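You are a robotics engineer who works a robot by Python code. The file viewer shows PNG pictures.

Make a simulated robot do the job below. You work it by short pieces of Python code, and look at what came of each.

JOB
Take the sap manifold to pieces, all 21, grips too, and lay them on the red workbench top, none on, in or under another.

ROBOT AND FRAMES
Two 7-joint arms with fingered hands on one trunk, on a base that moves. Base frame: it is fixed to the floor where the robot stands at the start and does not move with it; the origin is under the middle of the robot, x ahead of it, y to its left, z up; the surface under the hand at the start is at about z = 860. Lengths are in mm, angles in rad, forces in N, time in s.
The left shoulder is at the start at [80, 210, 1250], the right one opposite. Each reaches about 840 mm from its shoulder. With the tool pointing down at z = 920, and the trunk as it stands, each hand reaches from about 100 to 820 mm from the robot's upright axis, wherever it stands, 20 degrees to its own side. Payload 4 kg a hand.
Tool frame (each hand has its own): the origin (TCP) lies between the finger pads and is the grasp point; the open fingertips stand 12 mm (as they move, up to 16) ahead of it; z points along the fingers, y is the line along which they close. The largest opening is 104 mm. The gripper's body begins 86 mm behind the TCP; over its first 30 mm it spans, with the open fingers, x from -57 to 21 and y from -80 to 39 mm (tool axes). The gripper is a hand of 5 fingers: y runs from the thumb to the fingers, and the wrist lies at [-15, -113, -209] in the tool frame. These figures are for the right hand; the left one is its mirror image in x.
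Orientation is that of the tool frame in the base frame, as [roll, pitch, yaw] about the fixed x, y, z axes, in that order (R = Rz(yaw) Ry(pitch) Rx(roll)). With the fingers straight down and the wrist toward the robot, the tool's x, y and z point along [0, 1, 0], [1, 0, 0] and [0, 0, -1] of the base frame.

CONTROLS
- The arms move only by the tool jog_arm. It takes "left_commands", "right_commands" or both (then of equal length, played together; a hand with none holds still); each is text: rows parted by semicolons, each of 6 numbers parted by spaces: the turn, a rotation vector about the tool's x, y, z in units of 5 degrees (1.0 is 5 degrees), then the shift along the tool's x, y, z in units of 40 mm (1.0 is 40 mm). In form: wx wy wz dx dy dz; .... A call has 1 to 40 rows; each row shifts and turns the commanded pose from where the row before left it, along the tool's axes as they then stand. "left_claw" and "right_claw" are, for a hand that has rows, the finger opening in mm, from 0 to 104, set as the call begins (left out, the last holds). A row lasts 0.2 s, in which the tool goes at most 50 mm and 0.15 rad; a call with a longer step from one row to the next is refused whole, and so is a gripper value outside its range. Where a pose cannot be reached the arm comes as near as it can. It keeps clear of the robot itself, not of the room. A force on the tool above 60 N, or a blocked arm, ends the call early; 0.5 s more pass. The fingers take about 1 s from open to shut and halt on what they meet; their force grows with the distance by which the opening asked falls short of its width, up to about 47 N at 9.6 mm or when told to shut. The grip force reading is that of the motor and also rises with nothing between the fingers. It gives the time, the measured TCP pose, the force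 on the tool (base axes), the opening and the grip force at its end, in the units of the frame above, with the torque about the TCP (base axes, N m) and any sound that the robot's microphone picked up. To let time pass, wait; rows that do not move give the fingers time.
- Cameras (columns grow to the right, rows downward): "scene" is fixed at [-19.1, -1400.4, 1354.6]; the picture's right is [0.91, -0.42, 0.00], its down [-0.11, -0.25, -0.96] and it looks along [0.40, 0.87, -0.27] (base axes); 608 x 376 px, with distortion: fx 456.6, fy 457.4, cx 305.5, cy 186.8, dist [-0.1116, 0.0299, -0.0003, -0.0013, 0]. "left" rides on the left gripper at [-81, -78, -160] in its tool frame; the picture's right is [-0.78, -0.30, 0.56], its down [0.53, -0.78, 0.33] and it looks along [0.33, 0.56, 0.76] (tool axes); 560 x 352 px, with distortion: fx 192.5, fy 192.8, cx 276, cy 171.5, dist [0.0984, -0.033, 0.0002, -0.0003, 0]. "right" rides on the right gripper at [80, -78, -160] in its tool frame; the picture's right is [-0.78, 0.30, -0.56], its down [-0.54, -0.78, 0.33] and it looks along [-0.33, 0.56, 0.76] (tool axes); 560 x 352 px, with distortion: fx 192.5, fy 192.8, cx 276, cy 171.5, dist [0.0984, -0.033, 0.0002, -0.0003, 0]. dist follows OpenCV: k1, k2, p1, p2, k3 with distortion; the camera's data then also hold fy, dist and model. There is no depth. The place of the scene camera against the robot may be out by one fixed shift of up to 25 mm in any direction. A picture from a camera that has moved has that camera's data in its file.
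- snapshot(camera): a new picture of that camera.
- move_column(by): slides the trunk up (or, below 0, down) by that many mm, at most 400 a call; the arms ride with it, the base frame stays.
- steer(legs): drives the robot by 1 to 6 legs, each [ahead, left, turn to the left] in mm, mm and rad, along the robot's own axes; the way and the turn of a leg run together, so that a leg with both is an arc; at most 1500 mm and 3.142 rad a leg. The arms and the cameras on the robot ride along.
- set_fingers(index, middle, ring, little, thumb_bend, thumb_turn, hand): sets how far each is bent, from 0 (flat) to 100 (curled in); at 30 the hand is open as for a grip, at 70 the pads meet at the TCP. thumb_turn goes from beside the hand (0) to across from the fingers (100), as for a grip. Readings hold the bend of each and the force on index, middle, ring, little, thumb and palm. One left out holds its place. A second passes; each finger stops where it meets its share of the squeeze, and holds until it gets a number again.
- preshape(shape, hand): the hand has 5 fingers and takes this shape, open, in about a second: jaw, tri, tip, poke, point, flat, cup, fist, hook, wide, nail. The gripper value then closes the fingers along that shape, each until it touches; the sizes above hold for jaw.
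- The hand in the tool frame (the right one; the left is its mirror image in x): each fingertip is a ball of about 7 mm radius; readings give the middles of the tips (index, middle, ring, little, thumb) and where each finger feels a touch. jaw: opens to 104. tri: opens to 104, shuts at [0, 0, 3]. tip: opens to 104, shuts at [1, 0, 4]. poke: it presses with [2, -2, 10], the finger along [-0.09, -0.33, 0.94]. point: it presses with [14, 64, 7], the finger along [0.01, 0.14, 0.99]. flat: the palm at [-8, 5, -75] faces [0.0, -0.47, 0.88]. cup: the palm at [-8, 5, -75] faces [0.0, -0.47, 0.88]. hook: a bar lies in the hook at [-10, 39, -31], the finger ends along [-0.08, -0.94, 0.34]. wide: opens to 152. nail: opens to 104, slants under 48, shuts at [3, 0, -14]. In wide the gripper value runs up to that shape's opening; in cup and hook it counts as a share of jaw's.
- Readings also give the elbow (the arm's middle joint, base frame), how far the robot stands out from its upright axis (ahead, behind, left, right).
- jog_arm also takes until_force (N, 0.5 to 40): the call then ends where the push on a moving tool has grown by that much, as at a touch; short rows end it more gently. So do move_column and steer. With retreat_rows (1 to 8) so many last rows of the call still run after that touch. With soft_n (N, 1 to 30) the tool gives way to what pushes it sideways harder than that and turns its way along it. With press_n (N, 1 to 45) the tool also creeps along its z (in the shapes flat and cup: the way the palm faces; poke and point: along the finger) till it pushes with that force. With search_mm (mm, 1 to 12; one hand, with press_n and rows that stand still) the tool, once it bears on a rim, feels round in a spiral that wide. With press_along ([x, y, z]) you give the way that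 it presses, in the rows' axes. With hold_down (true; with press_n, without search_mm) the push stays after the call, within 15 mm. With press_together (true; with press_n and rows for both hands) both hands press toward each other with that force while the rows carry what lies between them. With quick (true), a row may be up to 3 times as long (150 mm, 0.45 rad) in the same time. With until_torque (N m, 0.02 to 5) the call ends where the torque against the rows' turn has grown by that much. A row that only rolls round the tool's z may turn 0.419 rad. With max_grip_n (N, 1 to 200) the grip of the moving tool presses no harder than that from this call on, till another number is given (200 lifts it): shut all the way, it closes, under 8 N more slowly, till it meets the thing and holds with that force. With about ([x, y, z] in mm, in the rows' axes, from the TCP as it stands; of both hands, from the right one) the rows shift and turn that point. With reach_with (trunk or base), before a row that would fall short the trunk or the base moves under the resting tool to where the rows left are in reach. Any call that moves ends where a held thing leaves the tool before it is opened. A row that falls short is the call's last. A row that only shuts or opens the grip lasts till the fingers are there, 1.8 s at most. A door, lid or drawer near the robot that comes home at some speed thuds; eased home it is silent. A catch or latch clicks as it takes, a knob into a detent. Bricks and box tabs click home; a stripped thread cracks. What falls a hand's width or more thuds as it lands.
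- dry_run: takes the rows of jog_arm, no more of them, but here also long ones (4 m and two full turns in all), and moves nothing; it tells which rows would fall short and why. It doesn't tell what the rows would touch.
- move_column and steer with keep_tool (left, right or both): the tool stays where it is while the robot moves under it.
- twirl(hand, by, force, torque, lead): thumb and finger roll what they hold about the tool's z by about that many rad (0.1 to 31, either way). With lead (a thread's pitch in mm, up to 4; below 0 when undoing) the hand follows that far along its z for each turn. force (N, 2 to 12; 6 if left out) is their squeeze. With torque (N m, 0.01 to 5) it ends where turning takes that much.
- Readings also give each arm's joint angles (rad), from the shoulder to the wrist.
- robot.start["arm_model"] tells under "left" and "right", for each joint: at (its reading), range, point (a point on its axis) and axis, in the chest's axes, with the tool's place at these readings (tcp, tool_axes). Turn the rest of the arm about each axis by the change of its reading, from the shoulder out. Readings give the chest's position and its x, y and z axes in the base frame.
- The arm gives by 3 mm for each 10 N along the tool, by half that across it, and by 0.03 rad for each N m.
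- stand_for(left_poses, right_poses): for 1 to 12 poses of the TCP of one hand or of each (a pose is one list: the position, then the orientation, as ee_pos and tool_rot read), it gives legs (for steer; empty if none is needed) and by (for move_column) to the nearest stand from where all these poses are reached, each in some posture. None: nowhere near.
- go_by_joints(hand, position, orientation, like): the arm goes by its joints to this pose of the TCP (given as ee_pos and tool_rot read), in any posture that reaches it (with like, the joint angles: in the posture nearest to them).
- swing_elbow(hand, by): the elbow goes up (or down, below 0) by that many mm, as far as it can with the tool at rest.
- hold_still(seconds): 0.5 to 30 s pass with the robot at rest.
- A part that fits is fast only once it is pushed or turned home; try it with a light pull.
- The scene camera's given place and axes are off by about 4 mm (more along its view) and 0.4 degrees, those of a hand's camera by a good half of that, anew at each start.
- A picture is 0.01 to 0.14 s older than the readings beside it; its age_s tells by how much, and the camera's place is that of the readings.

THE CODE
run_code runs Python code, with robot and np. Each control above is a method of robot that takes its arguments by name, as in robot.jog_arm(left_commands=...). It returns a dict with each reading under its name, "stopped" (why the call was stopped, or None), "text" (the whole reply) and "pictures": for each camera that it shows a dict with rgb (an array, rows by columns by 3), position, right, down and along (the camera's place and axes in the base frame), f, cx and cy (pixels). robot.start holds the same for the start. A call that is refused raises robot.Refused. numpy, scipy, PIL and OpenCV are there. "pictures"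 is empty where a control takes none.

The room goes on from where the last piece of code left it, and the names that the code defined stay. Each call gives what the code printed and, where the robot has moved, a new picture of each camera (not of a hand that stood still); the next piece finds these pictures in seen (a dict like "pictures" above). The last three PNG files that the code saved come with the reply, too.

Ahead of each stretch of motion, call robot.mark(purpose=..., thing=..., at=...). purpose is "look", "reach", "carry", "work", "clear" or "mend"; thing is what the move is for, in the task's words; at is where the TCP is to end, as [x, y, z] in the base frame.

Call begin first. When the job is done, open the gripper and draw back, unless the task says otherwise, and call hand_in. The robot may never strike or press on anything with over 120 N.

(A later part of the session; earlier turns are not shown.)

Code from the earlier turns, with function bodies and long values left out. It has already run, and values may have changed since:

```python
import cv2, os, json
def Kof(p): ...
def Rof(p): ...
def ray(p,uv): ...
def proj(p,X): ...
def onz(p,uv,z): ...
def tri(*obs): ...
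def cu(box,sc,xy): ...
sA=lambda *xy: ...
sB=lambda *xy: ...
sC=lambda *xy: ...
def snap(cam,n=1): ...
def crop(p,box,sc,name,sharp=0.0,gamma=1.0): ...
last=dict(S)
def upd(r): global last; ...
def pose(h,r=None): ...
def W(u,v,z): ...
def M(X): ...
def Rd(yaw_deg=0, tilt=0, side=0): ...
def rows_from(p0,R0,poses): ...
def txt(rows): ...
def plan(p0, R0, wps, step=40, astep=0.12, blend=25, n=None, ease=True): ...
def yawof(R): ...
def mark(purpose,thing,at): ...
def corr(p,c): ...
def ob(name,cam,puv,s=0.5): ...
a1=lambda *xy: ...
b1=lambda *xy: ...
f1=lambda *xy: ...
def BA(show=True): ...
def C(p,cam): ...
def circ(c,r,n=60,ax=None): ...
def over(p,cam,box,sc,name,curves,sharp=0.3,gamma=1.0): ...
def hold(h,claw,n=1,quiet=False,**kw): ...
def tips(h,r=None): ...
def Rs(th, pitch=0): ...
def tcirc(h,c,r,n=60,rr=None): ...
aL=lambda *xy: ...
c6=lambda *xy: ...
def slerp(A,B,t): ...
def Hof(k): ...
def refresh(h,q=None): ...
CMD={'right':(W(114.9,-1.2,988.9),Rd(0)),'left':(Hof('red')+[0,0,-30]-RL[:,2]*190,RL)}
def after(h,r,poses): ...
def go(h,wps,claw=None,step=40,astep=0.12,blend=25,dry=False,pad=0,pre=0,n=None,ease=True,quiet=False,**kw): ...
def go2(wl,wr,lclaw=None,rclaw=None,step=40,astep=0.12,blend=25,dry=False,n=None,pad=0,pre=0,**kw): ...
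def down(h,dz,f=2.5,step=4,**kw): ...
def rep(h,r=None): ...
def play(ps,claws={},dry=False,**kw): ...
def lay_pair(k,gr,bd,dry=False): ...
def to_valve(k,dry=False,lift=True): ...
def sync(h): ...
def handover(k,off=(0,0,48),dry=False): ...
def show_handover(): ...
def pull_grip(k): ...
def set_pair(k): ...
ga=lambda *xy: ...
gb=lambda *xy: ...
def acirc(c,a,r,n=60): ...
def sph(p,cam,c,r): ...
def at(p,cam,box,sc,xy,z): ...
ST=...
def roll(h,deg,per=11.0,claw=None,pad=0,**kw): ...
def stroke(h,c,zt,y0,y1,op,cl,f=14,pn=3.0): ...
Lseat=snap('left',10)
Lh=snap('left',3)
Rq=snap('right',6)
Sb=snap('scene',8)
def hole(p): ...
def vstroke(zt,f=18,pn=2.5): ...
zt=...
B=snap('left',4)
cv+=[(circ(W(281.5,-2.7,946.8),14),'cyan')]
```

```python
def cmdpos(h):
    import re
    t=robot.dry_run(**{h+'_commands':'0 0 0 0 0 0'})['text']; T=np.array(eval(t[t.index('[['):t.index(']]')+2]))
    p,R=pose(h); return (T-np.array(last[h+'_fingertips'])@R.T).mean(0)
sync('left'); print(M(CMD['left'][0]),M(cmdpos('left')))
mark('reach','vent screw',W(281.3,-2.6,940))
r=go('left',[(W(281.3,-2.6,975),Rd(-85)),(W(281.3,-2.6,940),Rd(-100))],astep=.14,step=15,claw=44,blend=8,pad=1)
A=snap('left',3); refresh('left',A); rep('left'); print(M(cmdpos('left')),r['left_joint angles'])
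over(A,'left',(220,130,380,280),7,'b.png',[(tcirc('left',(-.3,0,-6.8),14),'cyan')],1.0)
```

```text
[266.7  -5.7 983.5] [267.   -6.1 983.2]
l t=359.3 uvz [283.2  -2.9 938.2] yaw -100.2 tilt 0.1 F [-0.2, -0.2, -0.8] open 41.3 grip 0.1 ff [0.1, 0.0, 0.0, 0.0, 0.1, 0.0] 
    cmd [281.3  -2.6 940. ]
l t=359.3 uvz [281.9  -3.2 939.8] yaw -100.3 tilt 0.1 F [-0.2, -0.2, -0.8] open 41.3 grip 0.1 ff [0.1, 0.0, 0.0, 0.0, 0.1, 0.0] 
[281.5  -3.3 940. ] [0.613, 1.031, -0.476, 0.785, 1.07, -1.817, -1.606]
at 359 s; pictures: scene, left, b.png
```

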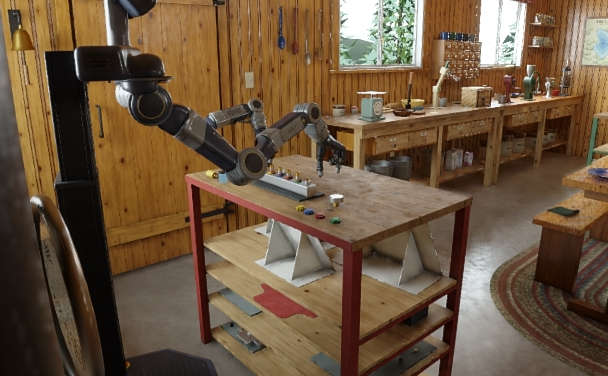

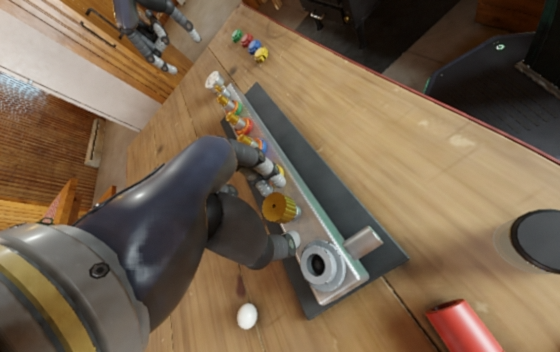

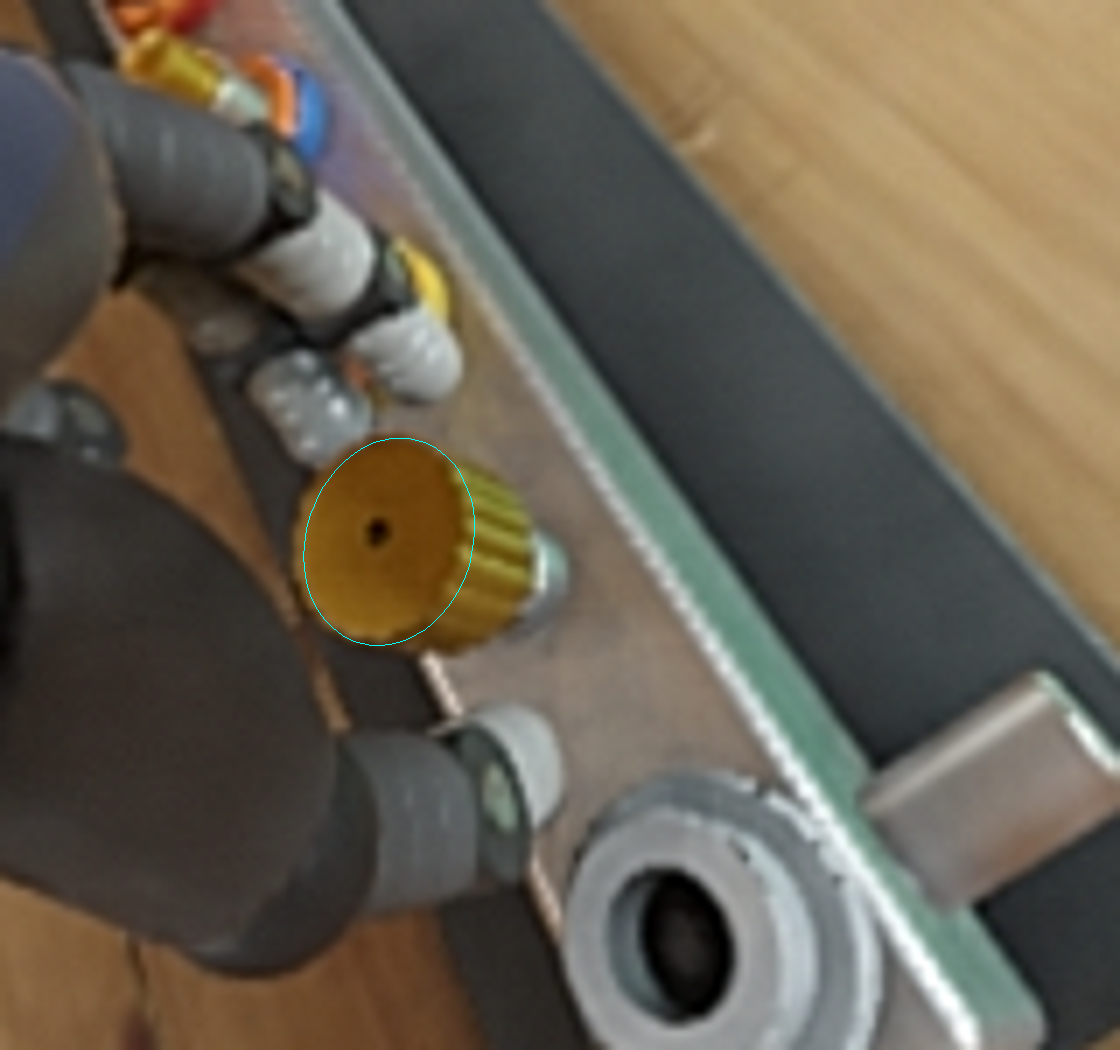

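```python
mark('work','vent screw',W(281.3,-2.6,940))
CMD['left']=(W(281.5,-3.3,940),Rd(-100.3))
VC=(281.2,-2.5)
r=go('left',[(W(*VC,940),Rd(-100))],n=1,pad=3,claw=17,max_grip_n=16)
r=go('left',[(W(*VC,940.4),Rd(15))],astep=.13,until_torque=0.5); print(r['left_moment'],r['left_joint angles'])
B=snap('left',2); X=tri((C(A,'left'),hole(A)),(C(B,'left'),hole(B))); print('top',M(X[0]),X[1])
crop(B,(240,170,330,250),12,'b.png',1.2,.7)
```

```text
l t=361.1 uvz [282.2  -1.6 938.6] yaw -100.1 tilt 0.1 F [-1.08, 0.11, -0.11] open 20.9 grip 16.3 ff [7.7, 5.1, 0.0, 0.0, 13.9, 0.0] 
    {'left_touch': [[-8.3, 13.6, 4.4], [7.3, 11.9, 3.2], None, None, [-0.8, -11.7, 2.5]]}
    cmd [281.2  -2.5 940. ]
l t=365.0 uvz [287.5  -1.3 940.2] yaw 15.6 tilt 0.2 F [-3.0, 9.0, 0.0] open 15.6 grip 2.5 ff [1.9, 0.0, 0.0, 0.0, 9.9, 0.0] 
    {'left_touch': [[-8.6, 9.9, 4.2], None, None, None, [6.5, -11.4, 0.8]]}
    cmd [281.2  -2.5 940.4]
[0.01, -0.03, -0.08] [0.471, 0.552, -0.414, 1.592, -0.086, -1.52, 0.478]
top [280.4  -3.1 946.7] [0.1, 0.1]
at 365 s; pictures: scene, left, b.png
```

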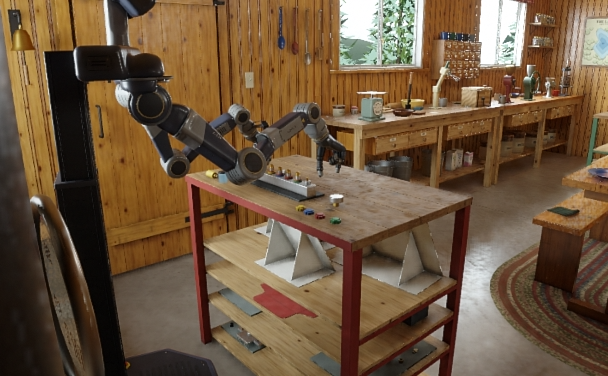

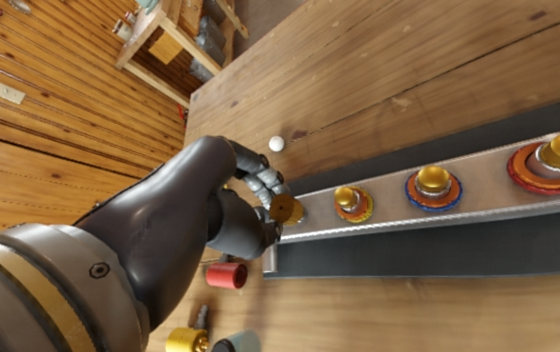

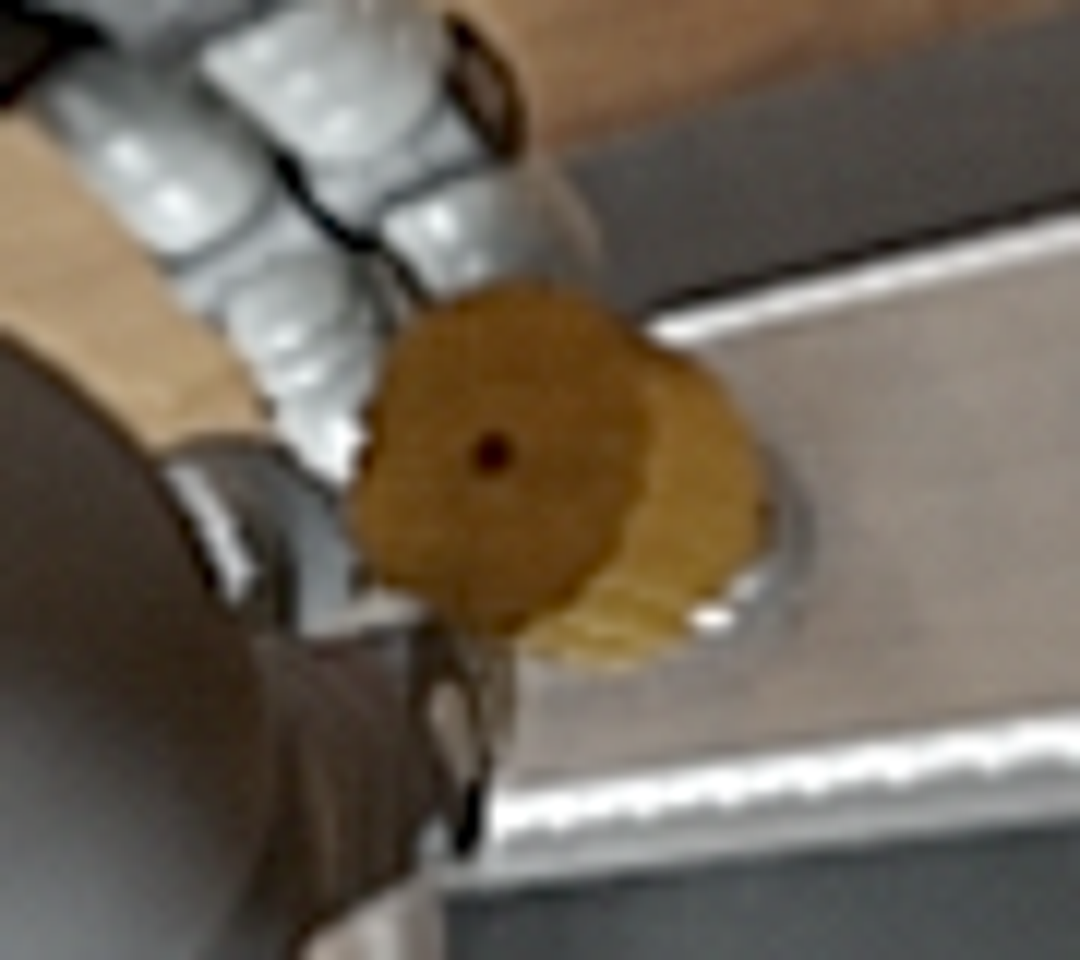

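```python
r=hold('left',42,n=2)
print(M(cmdpos('left')))
r=go('left',[(W(*VC,939.5),Rd(0))],astep=.13,pad=1)
A=snap('left',3); refresh('left',A); rep('left'); print('hole',M(onz(C(A,'left'),hole(A),946.7)))
over(A,'left',(220,130,380,280),7,'b.png',[(tcirc('left',(-.3,0,-6.8),14),'cyan')],1.0)
```

```text
l t=367.1 uvz [287.7  -1.6 940.5] yaw 15.1 tilt 0.1 F [-0.69, 1.64, -0.06] open 41.8 grip 0.0 ff [0.0, 0.1, 0.1, 0.0, 0.1, 0.1] 
[281.6  -2.1 940. ]
l t=368.6 uvz [280.9  -1.8 938.8] yaw 0.4 tilt 0.0 F [-0.6, -0.4, -0.1] open 41.8 grip 0.1 ff [0.0, 0.1, 0.0, 0.1, 0.1, 0.0] 
    cmd [281.2  -2.5 939.5]
l t=368.6 uvz [281.8  -0.8 937.6] yaw 0.3 tilt 0.1 F [-0.6, -0.4, -0.1] open 41.8 grip 0.1 ff [0.0, 0.1, 0.0, 0.1, 0.1, 0.0] 
hole [280.7  -3.3 946.7]
at 369 s; pictures: scene, left, b.png
```

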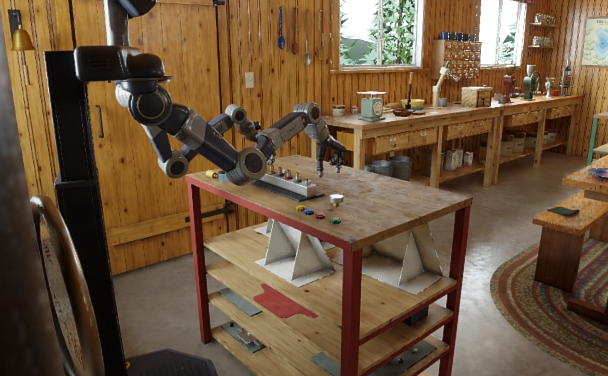

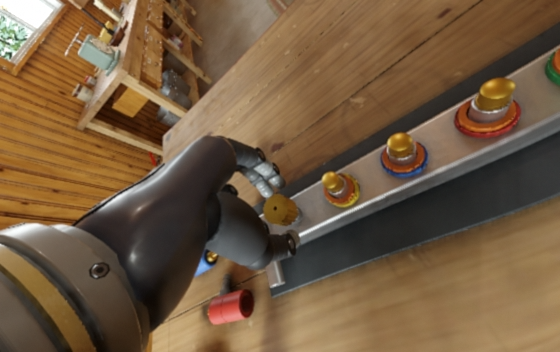

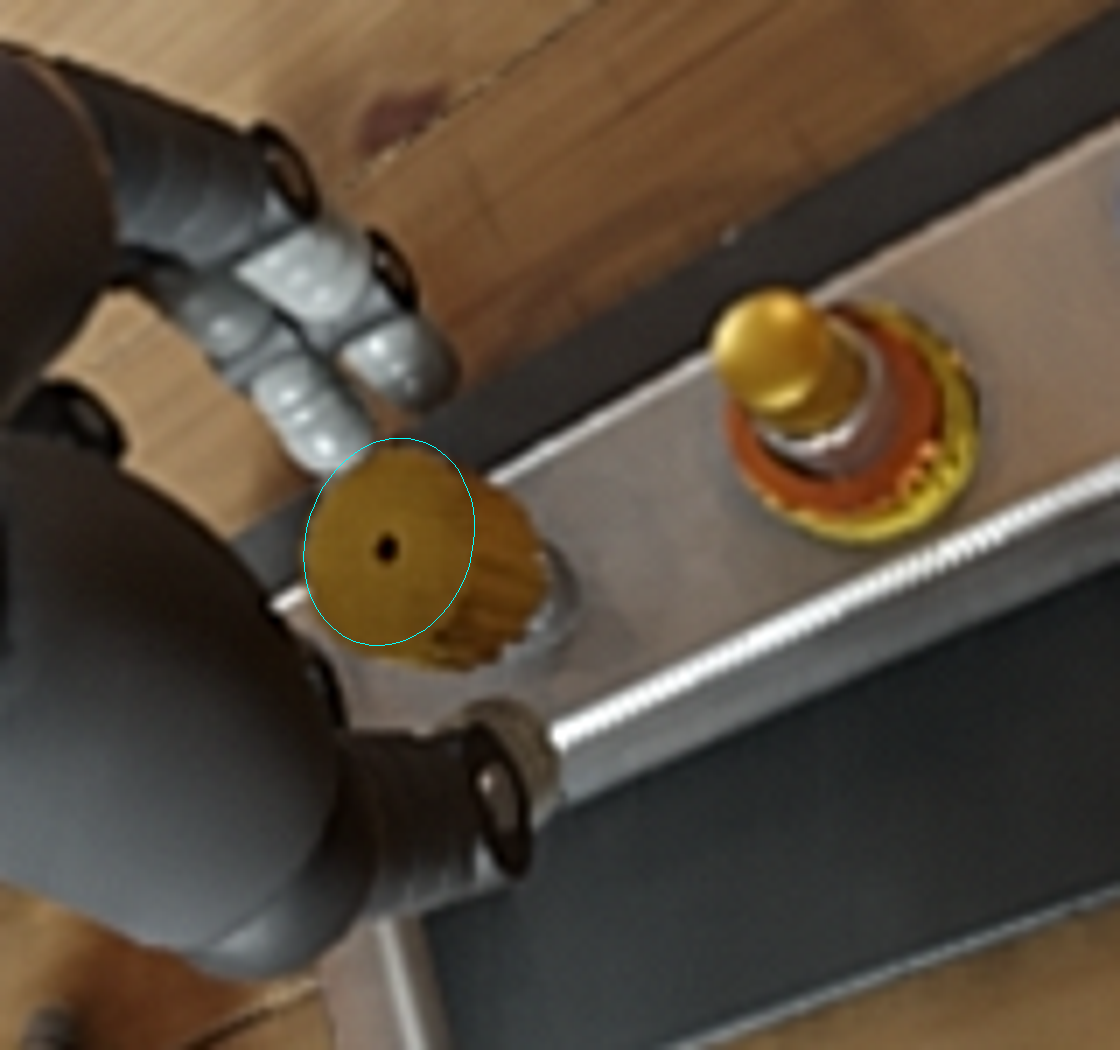

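```python
CMD['left']=(W(281.5,-1.6,938.6),Rd(0.2))
r=go('left',[(W(281.5,-2.2,939),Rd(0))],n=1,pad=3,claw=17,max_grip_n=18)
p,R=CMD['left']
r=go('left',[(p+[0,0,36],None)],step=3.5,ease=False,until_force=11); print(r['left_fingertips'])
B=snap('left',3); crop(B,(220,130,380,280),7,'b.png',1.0)
```

```text
l t=369.9 uvz [281.8  -3.1 938.5] yaw -0.1 tilt 0.1 F [-2.59, -0.45, -0.01] open 21.4 grip 18.3 ff [7.0, 5.1, 0.0, 0.0, 14.7, 0.0] 
    {'left_touch': [[-6.6, 13.1, 2.4], [7.2, 10.9, 1.8], None, None, [-1.3, -12.9, 1.3]]}
    cmd [281.5  -2.2 939. ]
l t=371.6 uvz [282.9  -4.2 951. ] yaw 0.0 tilt 0.2 F [-1.9, 3.0, -4.4] open 19.5 grip 16.5 ff [8.2, 5.6, 0.1, 0.1, 13.5, 0.0] STOP: stopped in row 6 (left hand): the force on the tool changed by as much as was asked; the commanded pose now li
    {'left_touch': [[-7.1, 12.7, 4.0], [6.3, 10.1, 3.0], None, None, [-0.6, -11.4, 1.7]]}
    cmd [281.5  -2.2 951. ]
[[-8.2, 17.5, 3.9], [9.6, 14.3, 2.4], [24.6, -4.6, -65.4], [36.4, -5.5, -71.8], [1.9, -17.0, 1.8]]
at 372 s; pictures: scene, left, b.png
```

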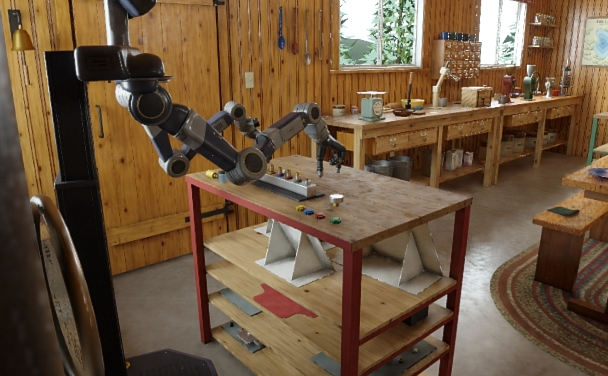

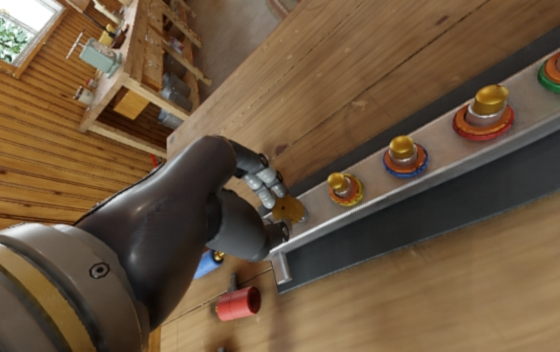

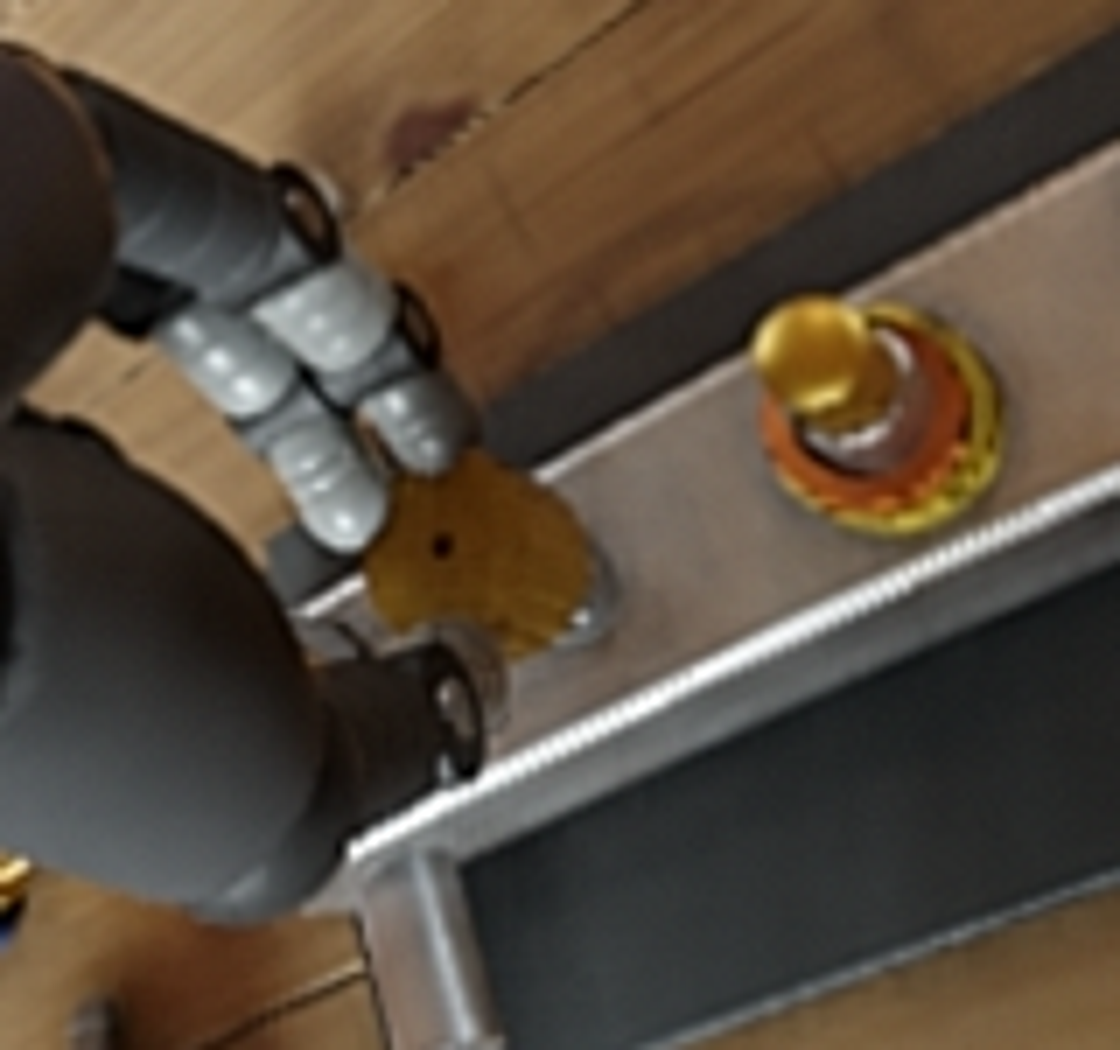

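```python
r=hold('left',40,n=1,quiet=True)
print(M(cmdpos('left')))
r=go('left',[(W(281.4,-2.6,937.5),Rd(-20))],astep=.13,step=8,pad=1)
A=snap('left',4); refresh('left',A); rep('left'); print('hole',M(onz(C(A,'left'),hole(A),945.5)))
over(A,'left',(220,130,380,280),7,'b.png',[(tcirc('left',(-.3,0,-8),14),'cyan')],1.0)
```

```text
[281.2  -2.6 949.1]
l t=375.0 uvz [281.7  -2.8 935.1] yaw -20.2 tilt 0.1 F [0.7, 0.0, -0.3] open 42.0 grip 0.1 ff [0.1, 0.1, 0.0, 0.0, 0.1, 0.0] 
    cmd [281.4  -2.6 937.5]
l t=375.0 uvz [281.3  -3.2 934.8] yaw -20.3 tilt 0.2 F [0.7, 0.0, -0.3] open 42.0 grip 0.1 ff [0.1, 0.1, 0.0, 0.0, 0.1, 0.0] 
hole [280.3  -2.9 945.5]
at 375 s; pictures: scene, left, b.png
```

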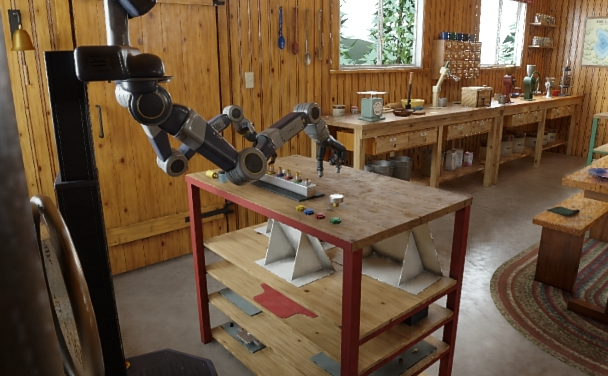

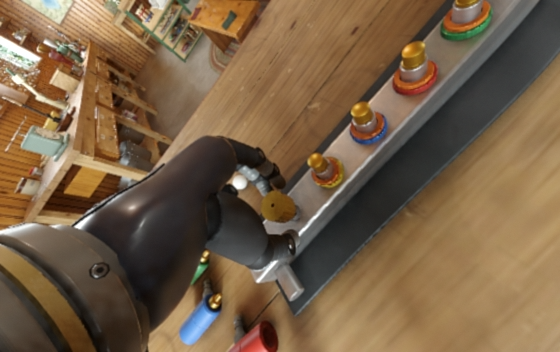

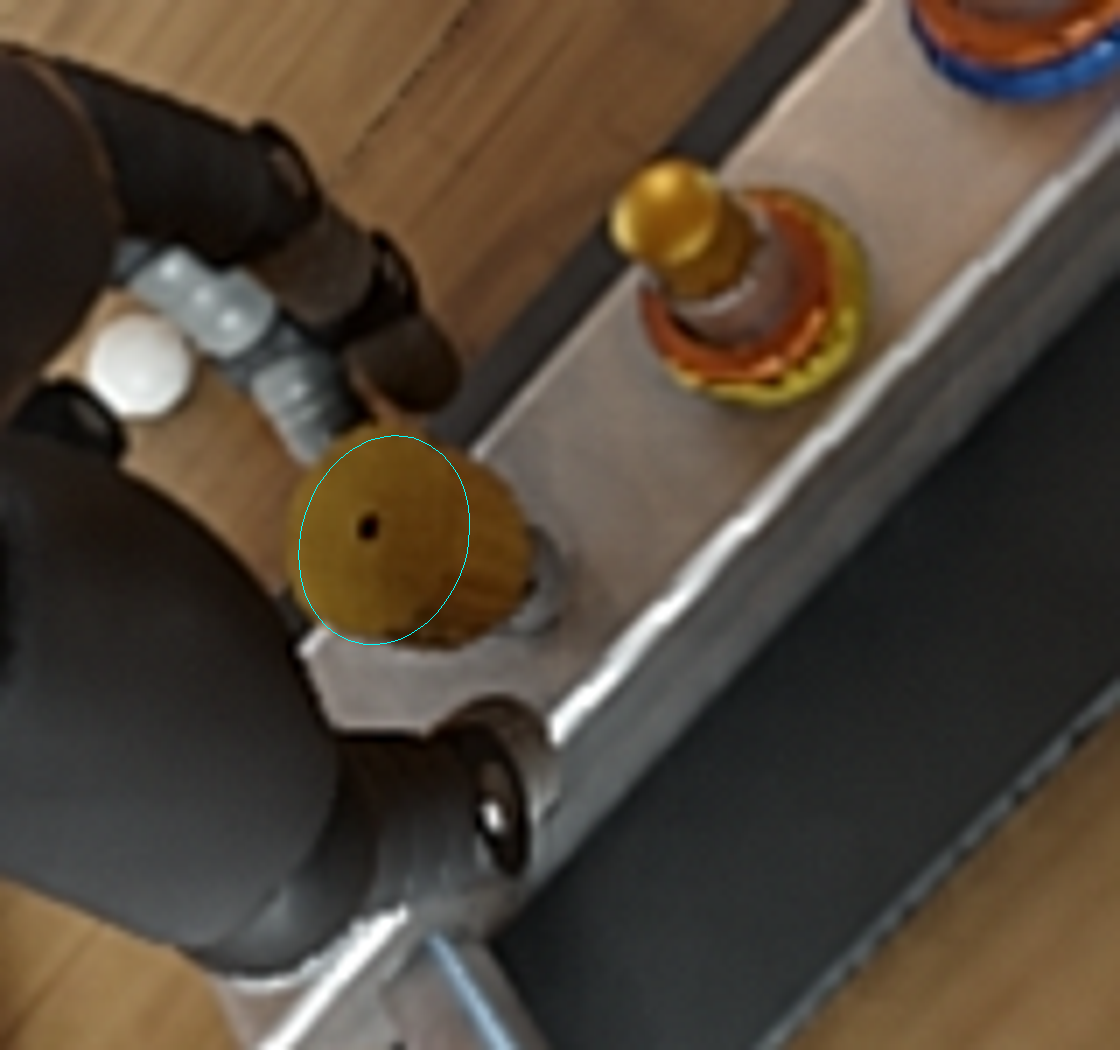

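```python
CMD['left']=(W(281.4,-3,935.2),Rd(-20.2))
r=go('left',[(W(281,-2.8,937.2),Rd(-20))],n=1,pad=6,claw=8,max_grip_n=35); print(r['left_moment'],r['left_fingertips'])
ims=[snap('left',4)]
for y in(-12,-4,4):
    r=go('left',[(W(281,-2.8,937.2),Rd(y))],n=2,pad=2,ease=False,until_torque=0.5); print('  M',r['left_moment'],np.array(r['left_fingertips'])[[0,1,4]].tolist())
    ims.append(snap('left',4))
    if r['stopped'] or abs(r['left_fingertips'][4][0])>5: break
crop(np.hstack([p['rgb'][180:245,250:315] for p in ims]),(0,0,65*len(ims),65),6,'b.png',1.5,.7)
```

```text
l t=376.9 uvz [282.   -5.6 937.6] yaw -19.6 tilt 0.3 F [-2.93, -0.18, 0.25] open 13.8 grip 31.0 ff [14.9, 13.9, 0.0, 0.1, 29.2, 0.0] 
    {'left_touch': [[-10.1, 10.2, 2.9], [10.8, 7.9, 2.1], None, None, [-0.1, -11.0, 2.0]]}
    cmd [281.   -2.8 937.2]
[0.03, -0.03, 0.03] [[-13.2, 13.1, 2.9], [14.3, 11.2, 2.5], [24.8, -5.3, -64.2], [36.1, -6.0, -69.1], [0.2, -14.7, 1.4]]
l t=378.2 uvz [283.3  -4.2 937.2] yaw -11.9 tilt 0.1 F [-4.17, 1.34, 0.05] open 12.6 grip 26.2 ff [15.6, 18.0, 0.0, 0.0, 26.0, 0.0] 
    {'left_touch': [[-13.1, 8.8, 3.2], [6.0, 10.3, 3.5], None, None, [-0.9, -11.5, 1.6]]}
    cmd [281.   -2.8 937.2]
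  M [0.05, 0.02, 0.1] [[-16.5, 12.4, 3.0], [8.4, 14.5, 3.2], [-0.2, -15.7, 1.6]]
l t=379.4 uvz [283.4  -4.4 936.9] yaw -4.1 tilt 0.1 F [-1.3, -2.86, 0.13] open 12.3 grip 31.3 ff [23.7, 27.0, 0.1, 0.1, 32.4, 0.1] 
    {'left_touch': [[-12.4, 9.1, 2.8], [6.3, 10.7, 2.9], None, None, [-0.6, -12.0, 1.7]]}
    cmd [281.   -2.8 937.2]
  M [-0.01, 0.03, -0.06] [[-15.6, 10.7, 3.1], [6.3, 13.4, 3.0], [-0.2, -15.7, 1.6]]
l t=380.7 uvz [281.9  -3.2 934.7] yaw 4.0 tilt 0.3 F [-1.64, 2.25, -0.23] open 15.3 grip 35.1 ff [23.2, 15.9, 0.1, 0.1, 33.5, 0.0] 
    {'left_touch': [[-2.0, 14.2, 4.4], [6.4, 10.9, 3.9], None, None, [0.6, -12.9, 2.1]]}
    cmd [281.   -2.8 937.2]
  M [-0.02, 0.01, -0.22] [[-3.0, 17.0, 3.5], [8.9, 14.1, 2.8], [1.8, -17.1, 2.0]]
at 381 s; pictures: scene, left, b.png
```

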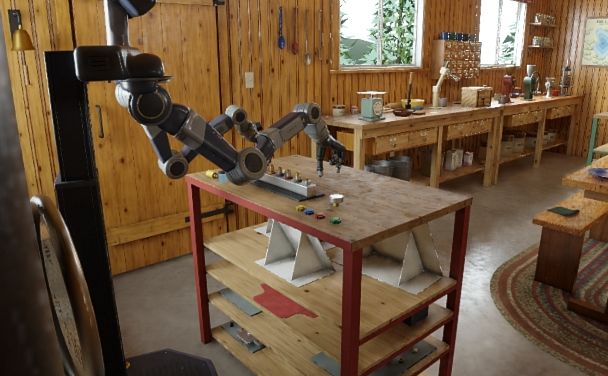

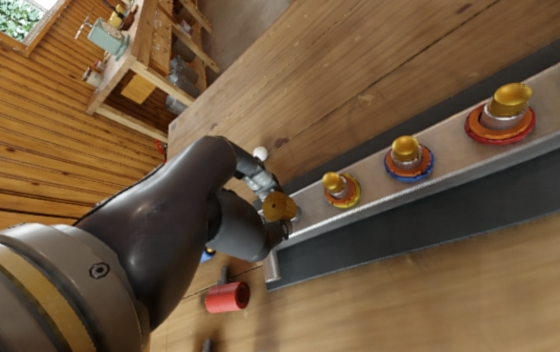

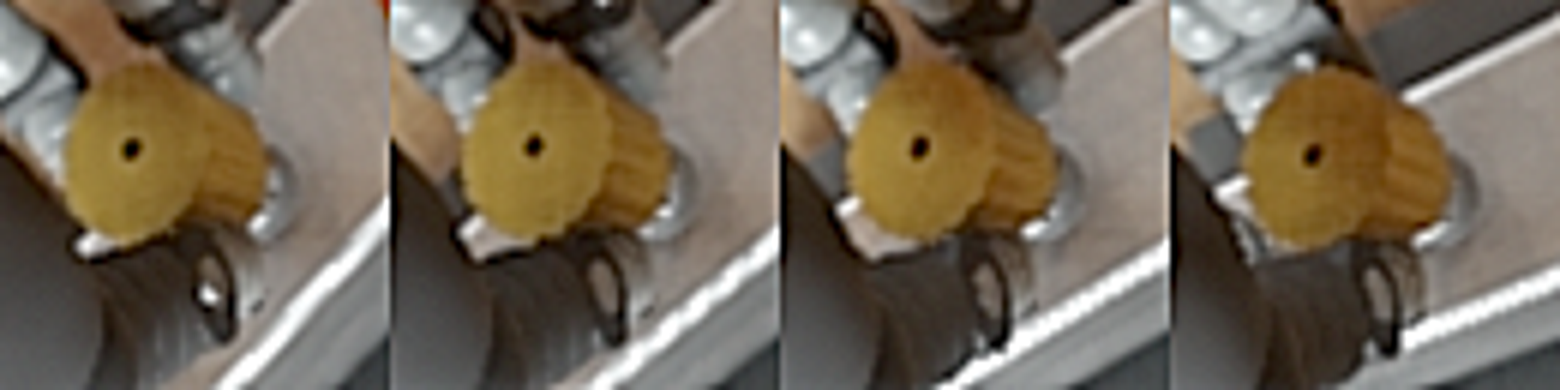

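```python
ims=[snap('left',4)]
for y in(10,16,22):
    r=go('left',[(W(281,-2.8,938),Rd(y))],n=2,pad=2,ease=False,until_torque=0.35); print('  M',r['left_moment'],np.array(r['left_fingertips'])[[0,1,4]].tolist())
    ims.append(snap('left',4))
    if r['stopped'] or abs(r['left_fingertips'][4][0])>5 or abs(r['left_moment'][2])>.5 or abs(r['left_moment'][2])<.1: break
crop(np.hstack([p['rgb'][180:245,250:315] for p in ims]),(0,0,65*len(ims),65),6,'b.png',1.5,.7)
```

```text
l t=381.6 uvz [284.7  -4.2 936.8] yaw 10.4 tilt 0.3 F [-4.59, 3.66, -0.24] open 15.2 grip 35.6 ff [24.8, 10.3, 0.0, 0.0, 32.0, 0.0] 
    {'left_touch': [[-2.0, 14.1, 2.6], [4.8, 8.8, 1.4], None, None, [-4.6, -13.2, 3.0]]}
    cmd [281.   -2.8 938. ]
  M [-0.08, 0.03, -0.04] [[-3.0, 17.0, 3.5], [8.7, 11.5, 2.2], [-5.1, -17.2, 3.0]]
at 382 s; pictures: scene, left, b.png
```

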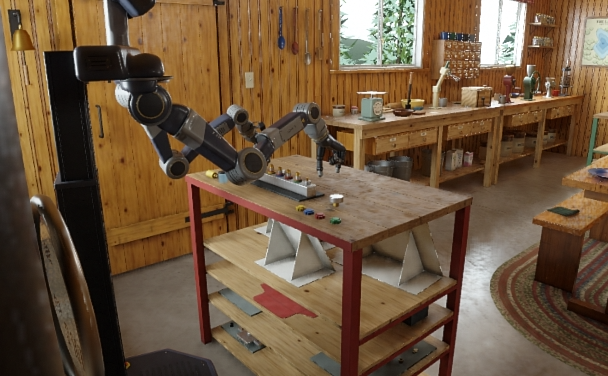

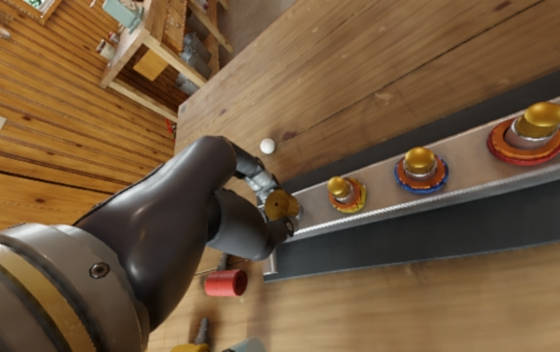

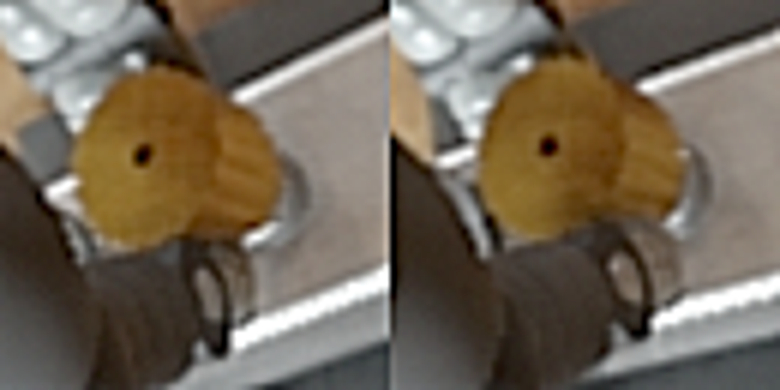

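```python
def vstroke(zt,y0=-100,y1=10,f=13,cl=18,pull=False):
    h='left'
    CMD[h]=(cmdpos(h),CMD[h][1])
    go(h,[(W(*VC,zt),Rd(y0))],astep=.145,claw=42,pre=2,quiet=True,pad=1)
    A=snap('left',2); refresh('left',A); e=W(*VC,zt)-pose(h)[0]
    r=go(h,[(CMD[h][0]+np.clip(e,-3,3)*.5,None)],n=1,pad=2,claw=cl,max_grip_n=f,quiet=True); print('grip at',M(pose(h)[0]),r[h+'_opening'],r.get(h+'_touch'))
    r=go(h,[(CMD[h][0]+[0,0,.4],Rd(y1))],astep=.13,until_torque=.4,pad=1); print('  M',r['left_moment'],np.array(r['left_fingertips'])[[0,1,4]].tolist())
    B=snap('left',2); X=tri((C(A,'left'),hole(A)),(C(B,'left'),hole(B))); print('  top',M(X[0]),X[1])
    return r,B
VC=(281.0,-2.8)
r,B=vstroke(939)
crop(B,(220,130,380,280),7,'b.png',1.0)
```

```text
grip at [281.9  -2.9 939.2] 21.7 [[-7.0, 13.0, 4.5], [7.4, 12.1, 4.5], None, None, [-0.7, -12.6, 2.3]]
l t=392.9 uvz [281.   -3.7 940.5] yaw 10.5 tilt 0.3 F [-3.7, 0.5, -0.4] open 21.5 grip 12.6 ff [4.7, 4.2, 0.0, 0.0, 11.7, 0.1] 
    {'left_touch': [[-7.7, 11.6, 2.7], [8.1, 11.0, 2.4], None, None, [-0.6, -13.9, 3.2]]}
    cmd [280.5  -2.3 939.8]
  M [0.0, 0.01, -0.02] [[-8.6, 15.8, 3.2], [8.6, 16.2, 3.4], [0.0, -19.0, 2.8]]
  top [281.1  -4.1 945.7] [0.2, 0.2]
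at 393 s; pictures: scene, left, b.png
```

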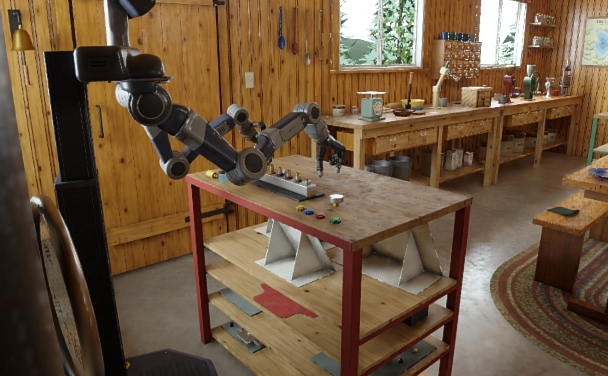

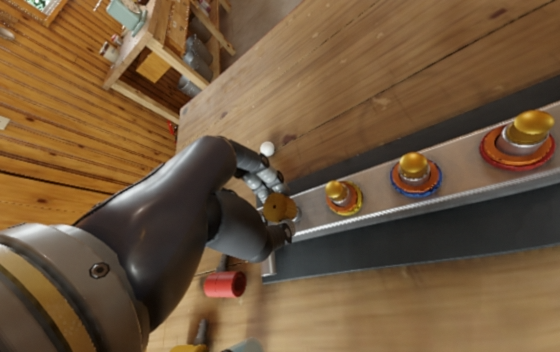

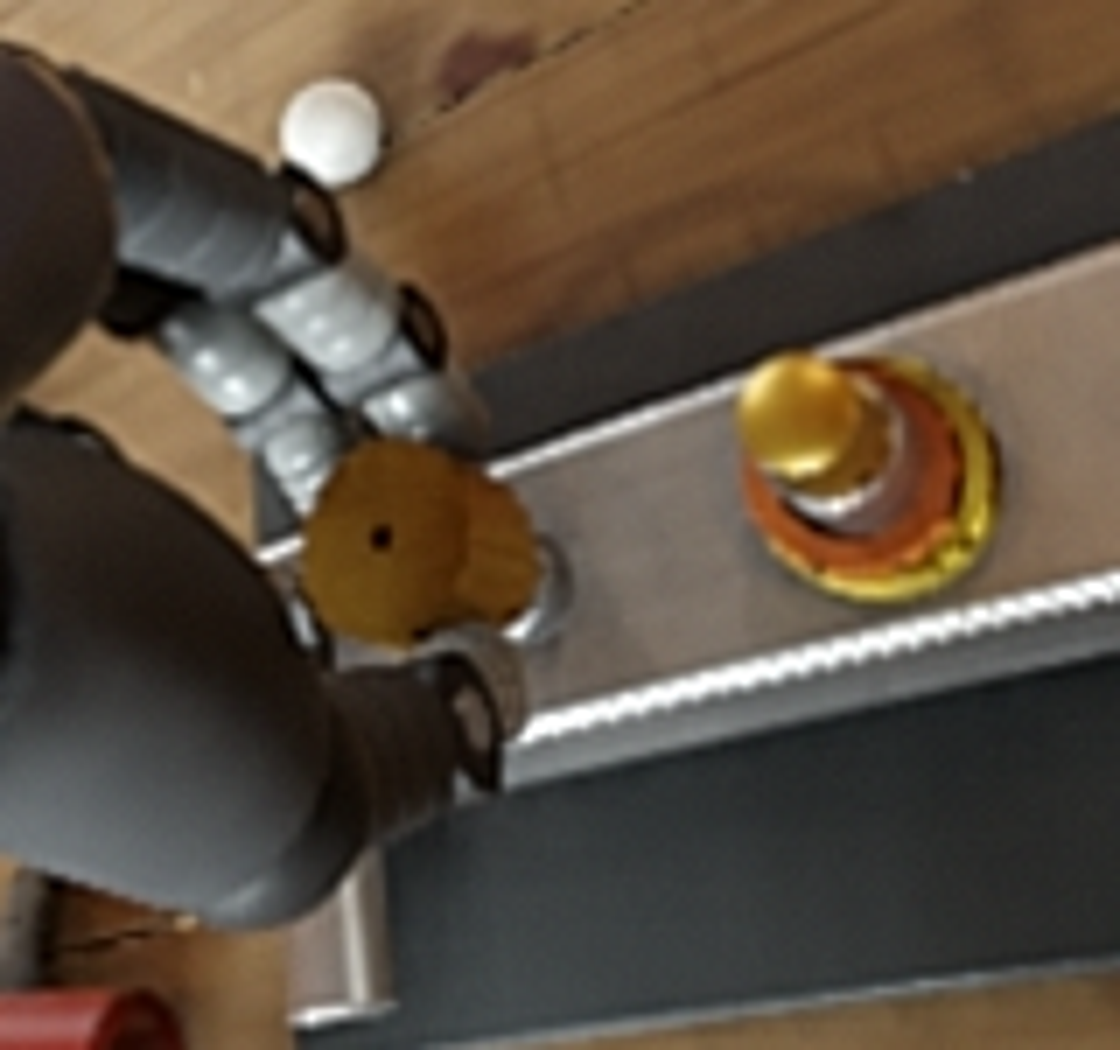

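```python
def vstroke(zt,y0=-115,y1=18,f=13,cl=18):
    h='left'
    CMD[h]=(cmdpos(h),CMD[h][1])
    go(h,[(W(*VC,zt),Rd(y0))],astep=.147,claw=40,pre=1,quiet=True,pad=1)
    A=snap('left',2); refresh('left',A); e=W(*VC,zt)-pose(h)[0]
    r=go(h,[(CMD[h][0]+np.clip(e,-3,3)*.5,None)],n=1,pad=2,claw=cl,max_grip_n=f,quiet=True); print('grip at',M(pose(h)[0]),r[h+'_opening'])
    p,R=CMD[h]; ps=plan(p,R,[(p+[0,0,.5],Rd(y1))],astep=.145)
    ps[-2]=(ps[-2][0]+[0,0,1.5],ps[-2][1]); ps[-1]=(ps[-1][0]+[0,0,3],ps[-1][1]); ps+=[ps[-1]]*2
    r=play({h:ps}); print('  M',r['left_moment'],np.array(r['left_fingertips'])[[0,1,4]].tolist())
    B=snap('left',2); X=tri((C(A,'left'),hole(A)),(C(B,'left'),hole(B))); print('  top',M(X[0]),X[1])
    return r,B
VC=(281.0,-3.2); zt=939.5
for i in range(4):
    r,B=vstroke(zt); zt+=.5
    if r['stopped'] or 'heard' in r or r['left_mean force'][2]>-1.5 or abs(r['left_fingertips'][4][0])>4: break
crop(B,(220,130,380,280),7,'b.png',1.0)
```

```text
grip at [280.2  -2.1 939.9] 22.5
l t=403.8 uvz [282.   -4.3 941.4] yaw 18.1 tilt 0.1 F [-2.29, 0.47, -3.37] open 20.8 grip 13.0 ff [4.9, 5.0, 0.0, 0.1, 10.6, 0.0] 
    {'left_touch': [[-5.8, 12.7, 3.4], [5.8, 13.1, 3.1], None, None, [1.5, -12.5, 2.8]]}
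    cmd [281.1  -3.3 942.9]
  M [0.02, 0.03, -0.04] [[-8.6, 16.2, 3.3], [9.2, 15.3, 2.8], [0.7, -17.4, 3.0]]
  top [281.7  -4.  948.9] [0.1, 0.1]
grip at [281.3  -3.  939.5] 20.9
l t=416.1 uvz [280.5  -2.1 941.3] yaw 18.0 tilt 0.1 F [0.03, 0.14, -3.88] open 20.6 grip 13.7 ff [5.2, 5.1, 0.1, 0.0, 9.7, 0.0] 
    {'left_touch': [[-6.2, 11.2, 4.3], [7.3, 13.1, 3.7], None, None, [-0.5, -12.5, 2.0]]}
    cmd [280.5  -3.3 943. ]
  M [0.01, 0.02, -0.04] [[-9.5, 15.8, 4.0], [9.3, 16.7, 4.6], [-0.9, -18.6, 2.2]]
  top [281.1  -2.8 947.6] [0.0, 0.0]
grip at [281.2  -2.4 939. ] 19.9
l t=428.4 uvz [281.   -3.7 942. ] yaw 18.0 tilt 0.1 F [-0.01, -0.19, -3.67] open 21.1 grip 11.3 ff [4.3, 4.1, 0.0, 0.0, 5.8, 0.1] 
    {'left_touch': [[-5.5, 13.2, 4.1], [5.6, 13.6, 3.9], None, None, [-1.6, -13.0, 3.4]]}
    cmd [281.1  -3.1 943.9]
  M [0.0, 0.06, -0.02] [[-8.9, 16.7, 4.1], [9.9, 17.2, 3.5], [-1.4, -19.8, 3.0]]
  top [281.   -3.2 948.8] [0.2, 0.2]
grip at [281.5  -4.3 941.2] 21.5
l t=439.5 uvz [278.8  -4.3 941.9] yaw 18.0 tilt 0.1 F [-0.1, -0.61, -4.19] open 20.4 grip 13.2 ff [7.5, 5.4, 0.1, 0.0, 11.1, 0.1] 
    {'left_touch': [[-5.9, 13.3, 4.4], [6.1, 12.4, 4.2], None, None, [1.0, -11.9, 1.8]]}
    cmd [280.8  -3.  944.2]
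  M [0.04, -0.04, -0.04] [[-9.6, 16.6, 4.5], [8.9, 16.0, 4.9], [1.0, -17.9, 1.2]]
  top [280.9  -3.7 949.1] [0.4, 0.4]
at 440 s; pictures: scene, left, b.png
```

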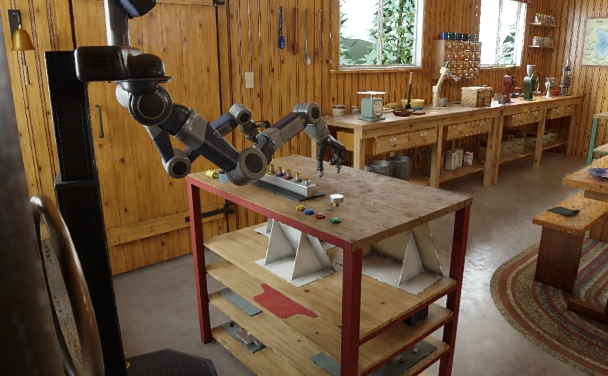

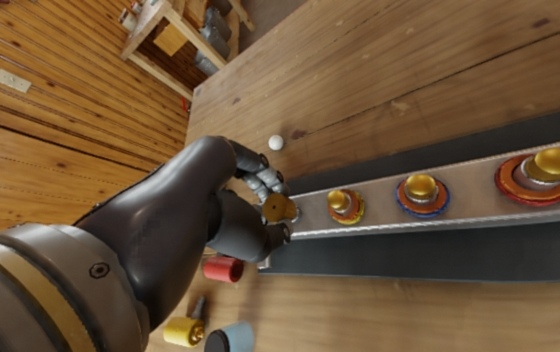

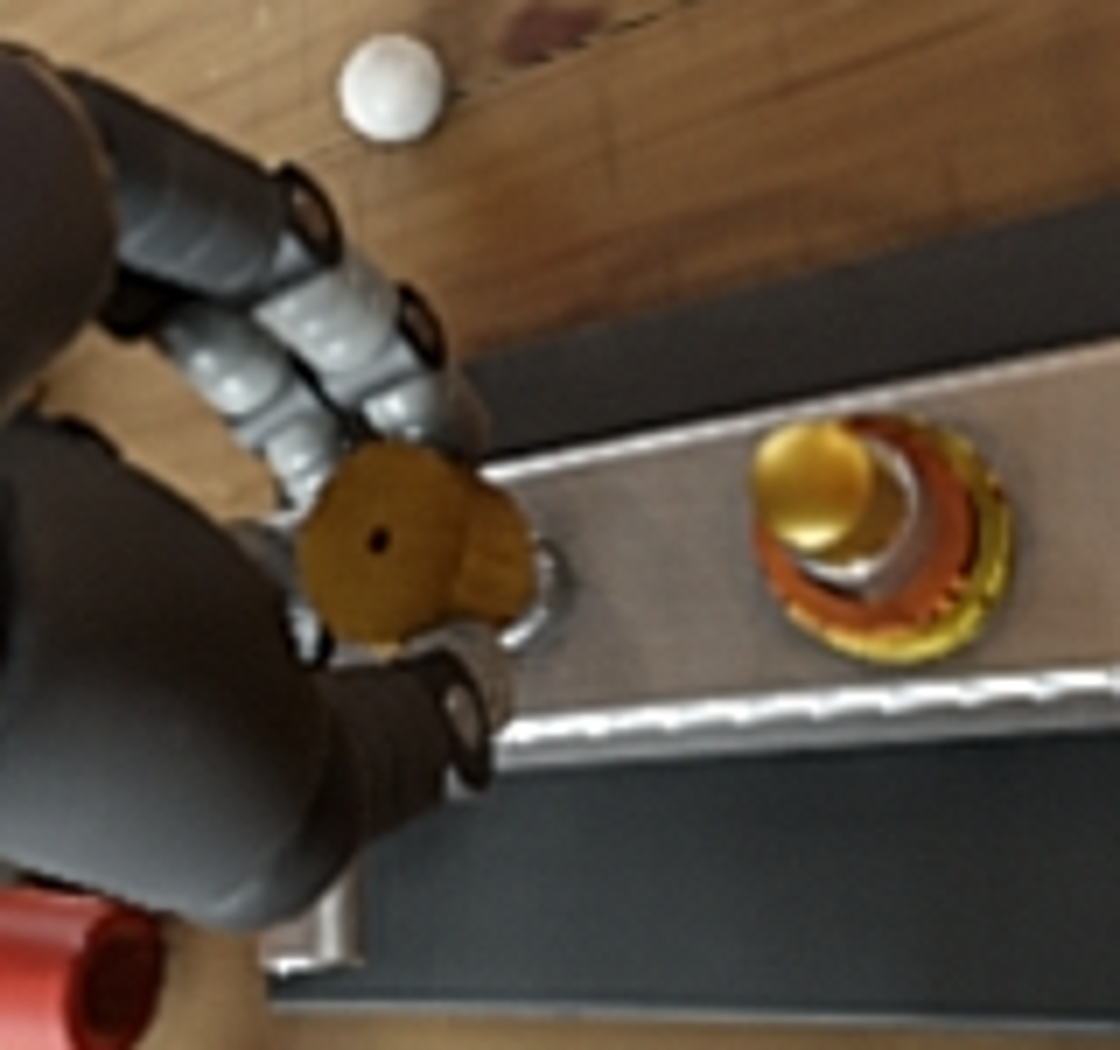

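```python
zt=942
for i in range(5):
    r,B=vstroke(zt); zt+=.5
    if r['stopped'] or 'heard' in r or r['left_mean force'][2]>-1.5 or abs(r['left_fingertips'][4][0])>4: break
crop(B,(220,130,380,280),7,'b.png',1.0)
```

```text
grip at [280.1  -3.4 941. ] 22.2
l t=451.3 uvz [282.3  -4.  943.1] yaw 18.1 tilt 0.1 F [-2.16, 0.82, -3.46] open 20.9 grip 12.9 ff [5.9, 3.7, 0.1, 0.0, 10.7, 0.0] 
    {'left_touch': [[-8.2, 11.5, 3.9], [6.3, 11.6, 3.0], None, None, [-0.5, -13.1, 3.0]]}
    cmd [281.5  -3.1 945.1]
  M [0.03, 0.01, -0.05] [[-8.3, 16.8, 4.2], [9.5, 15.4, 2.7], [0.5, -17.2, 3.3]]
  top [280.8  -3.8 950.6] [0.1, 0.1]
grip at [280.2  -2.9 943.5] 20.9
l t=463.5 uvz [281.8  -3.1 944.7] yaw 18.1 tilt 0.1 F [-2.22, 0.88, -4.35] open 20.0 grip 12.2 ff [5.2, 4.4, 0.1, 0.1, 10.4, 0.0] 
    {'left_touch': [[-7.5, 12.8, 4.2], [5.8, 11.7, 4.0], None, None, [-0.9, -13.3, 2.5]]}
    cmd [280.8  -3.4 946.7]
  M [0.03, -0.01, 0.0] [[-8.3, 17.1, 3.8], [9.4, 16.0, 3.8], [-0.3, -17.6, 3.7]]
  top [281.5  -3.  949.5] [0.5, 0.5]
grip at [280.8  -0.7 942.2] 23.2
l t=475.2 uvz [281.2  -3.6 945.5] yaw 18.2 tilt 0.2 F [-2.16, 1.8, -3.72] open 20.5 grip 13.2 ff [6.5, 4.0, 0.0, 0.0, 11.0, 0.1] 
    {'left_touch': [[-6.8, 11.5, 4.4], [5.7, 10.6, 2.6], None, None, [-1.6, -12.9, 2.5]]}
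    cmd [280.5  -3.1 946.6]
  M [0.04, 0.04, -0.03] [[-8.7, 17.6, 3.6], [9.3, 15.7, 3.0], [-1.0, -17.7, 2.9]]
  top [281.2  -3.3 949.2] [0.8, 0.8]
grip at [281.1  -3.3 943.6] 22.0
l t=488.0 uvz [279.7  -2.8 948. ] yaw 18.1 tilt 0.1 F [-0.27, 0.03, -0.52] open 21.2 grip 13.5 ff [6.0, 4.7, 0.0, 0.0, 10.9, 0.0] 
    {'left_touch': [[-7.9, 12.7, 4.0], [6.4, 11.8, 3.3], None, None, [-0.1, -12.7, 2.1]]}
    cmd [280.9  -3.2 946.8]
  M [-0.01, 0.03, 0.02] [[-8.6, 17.3, 4.0], [8.9, 16.5, 3.4], [0.6, -17.8, 1.7]]
  top [281.9  -3.2 952.6] [0.8, 0.8]
at 488 s; pictures: scene, left, b.png
```

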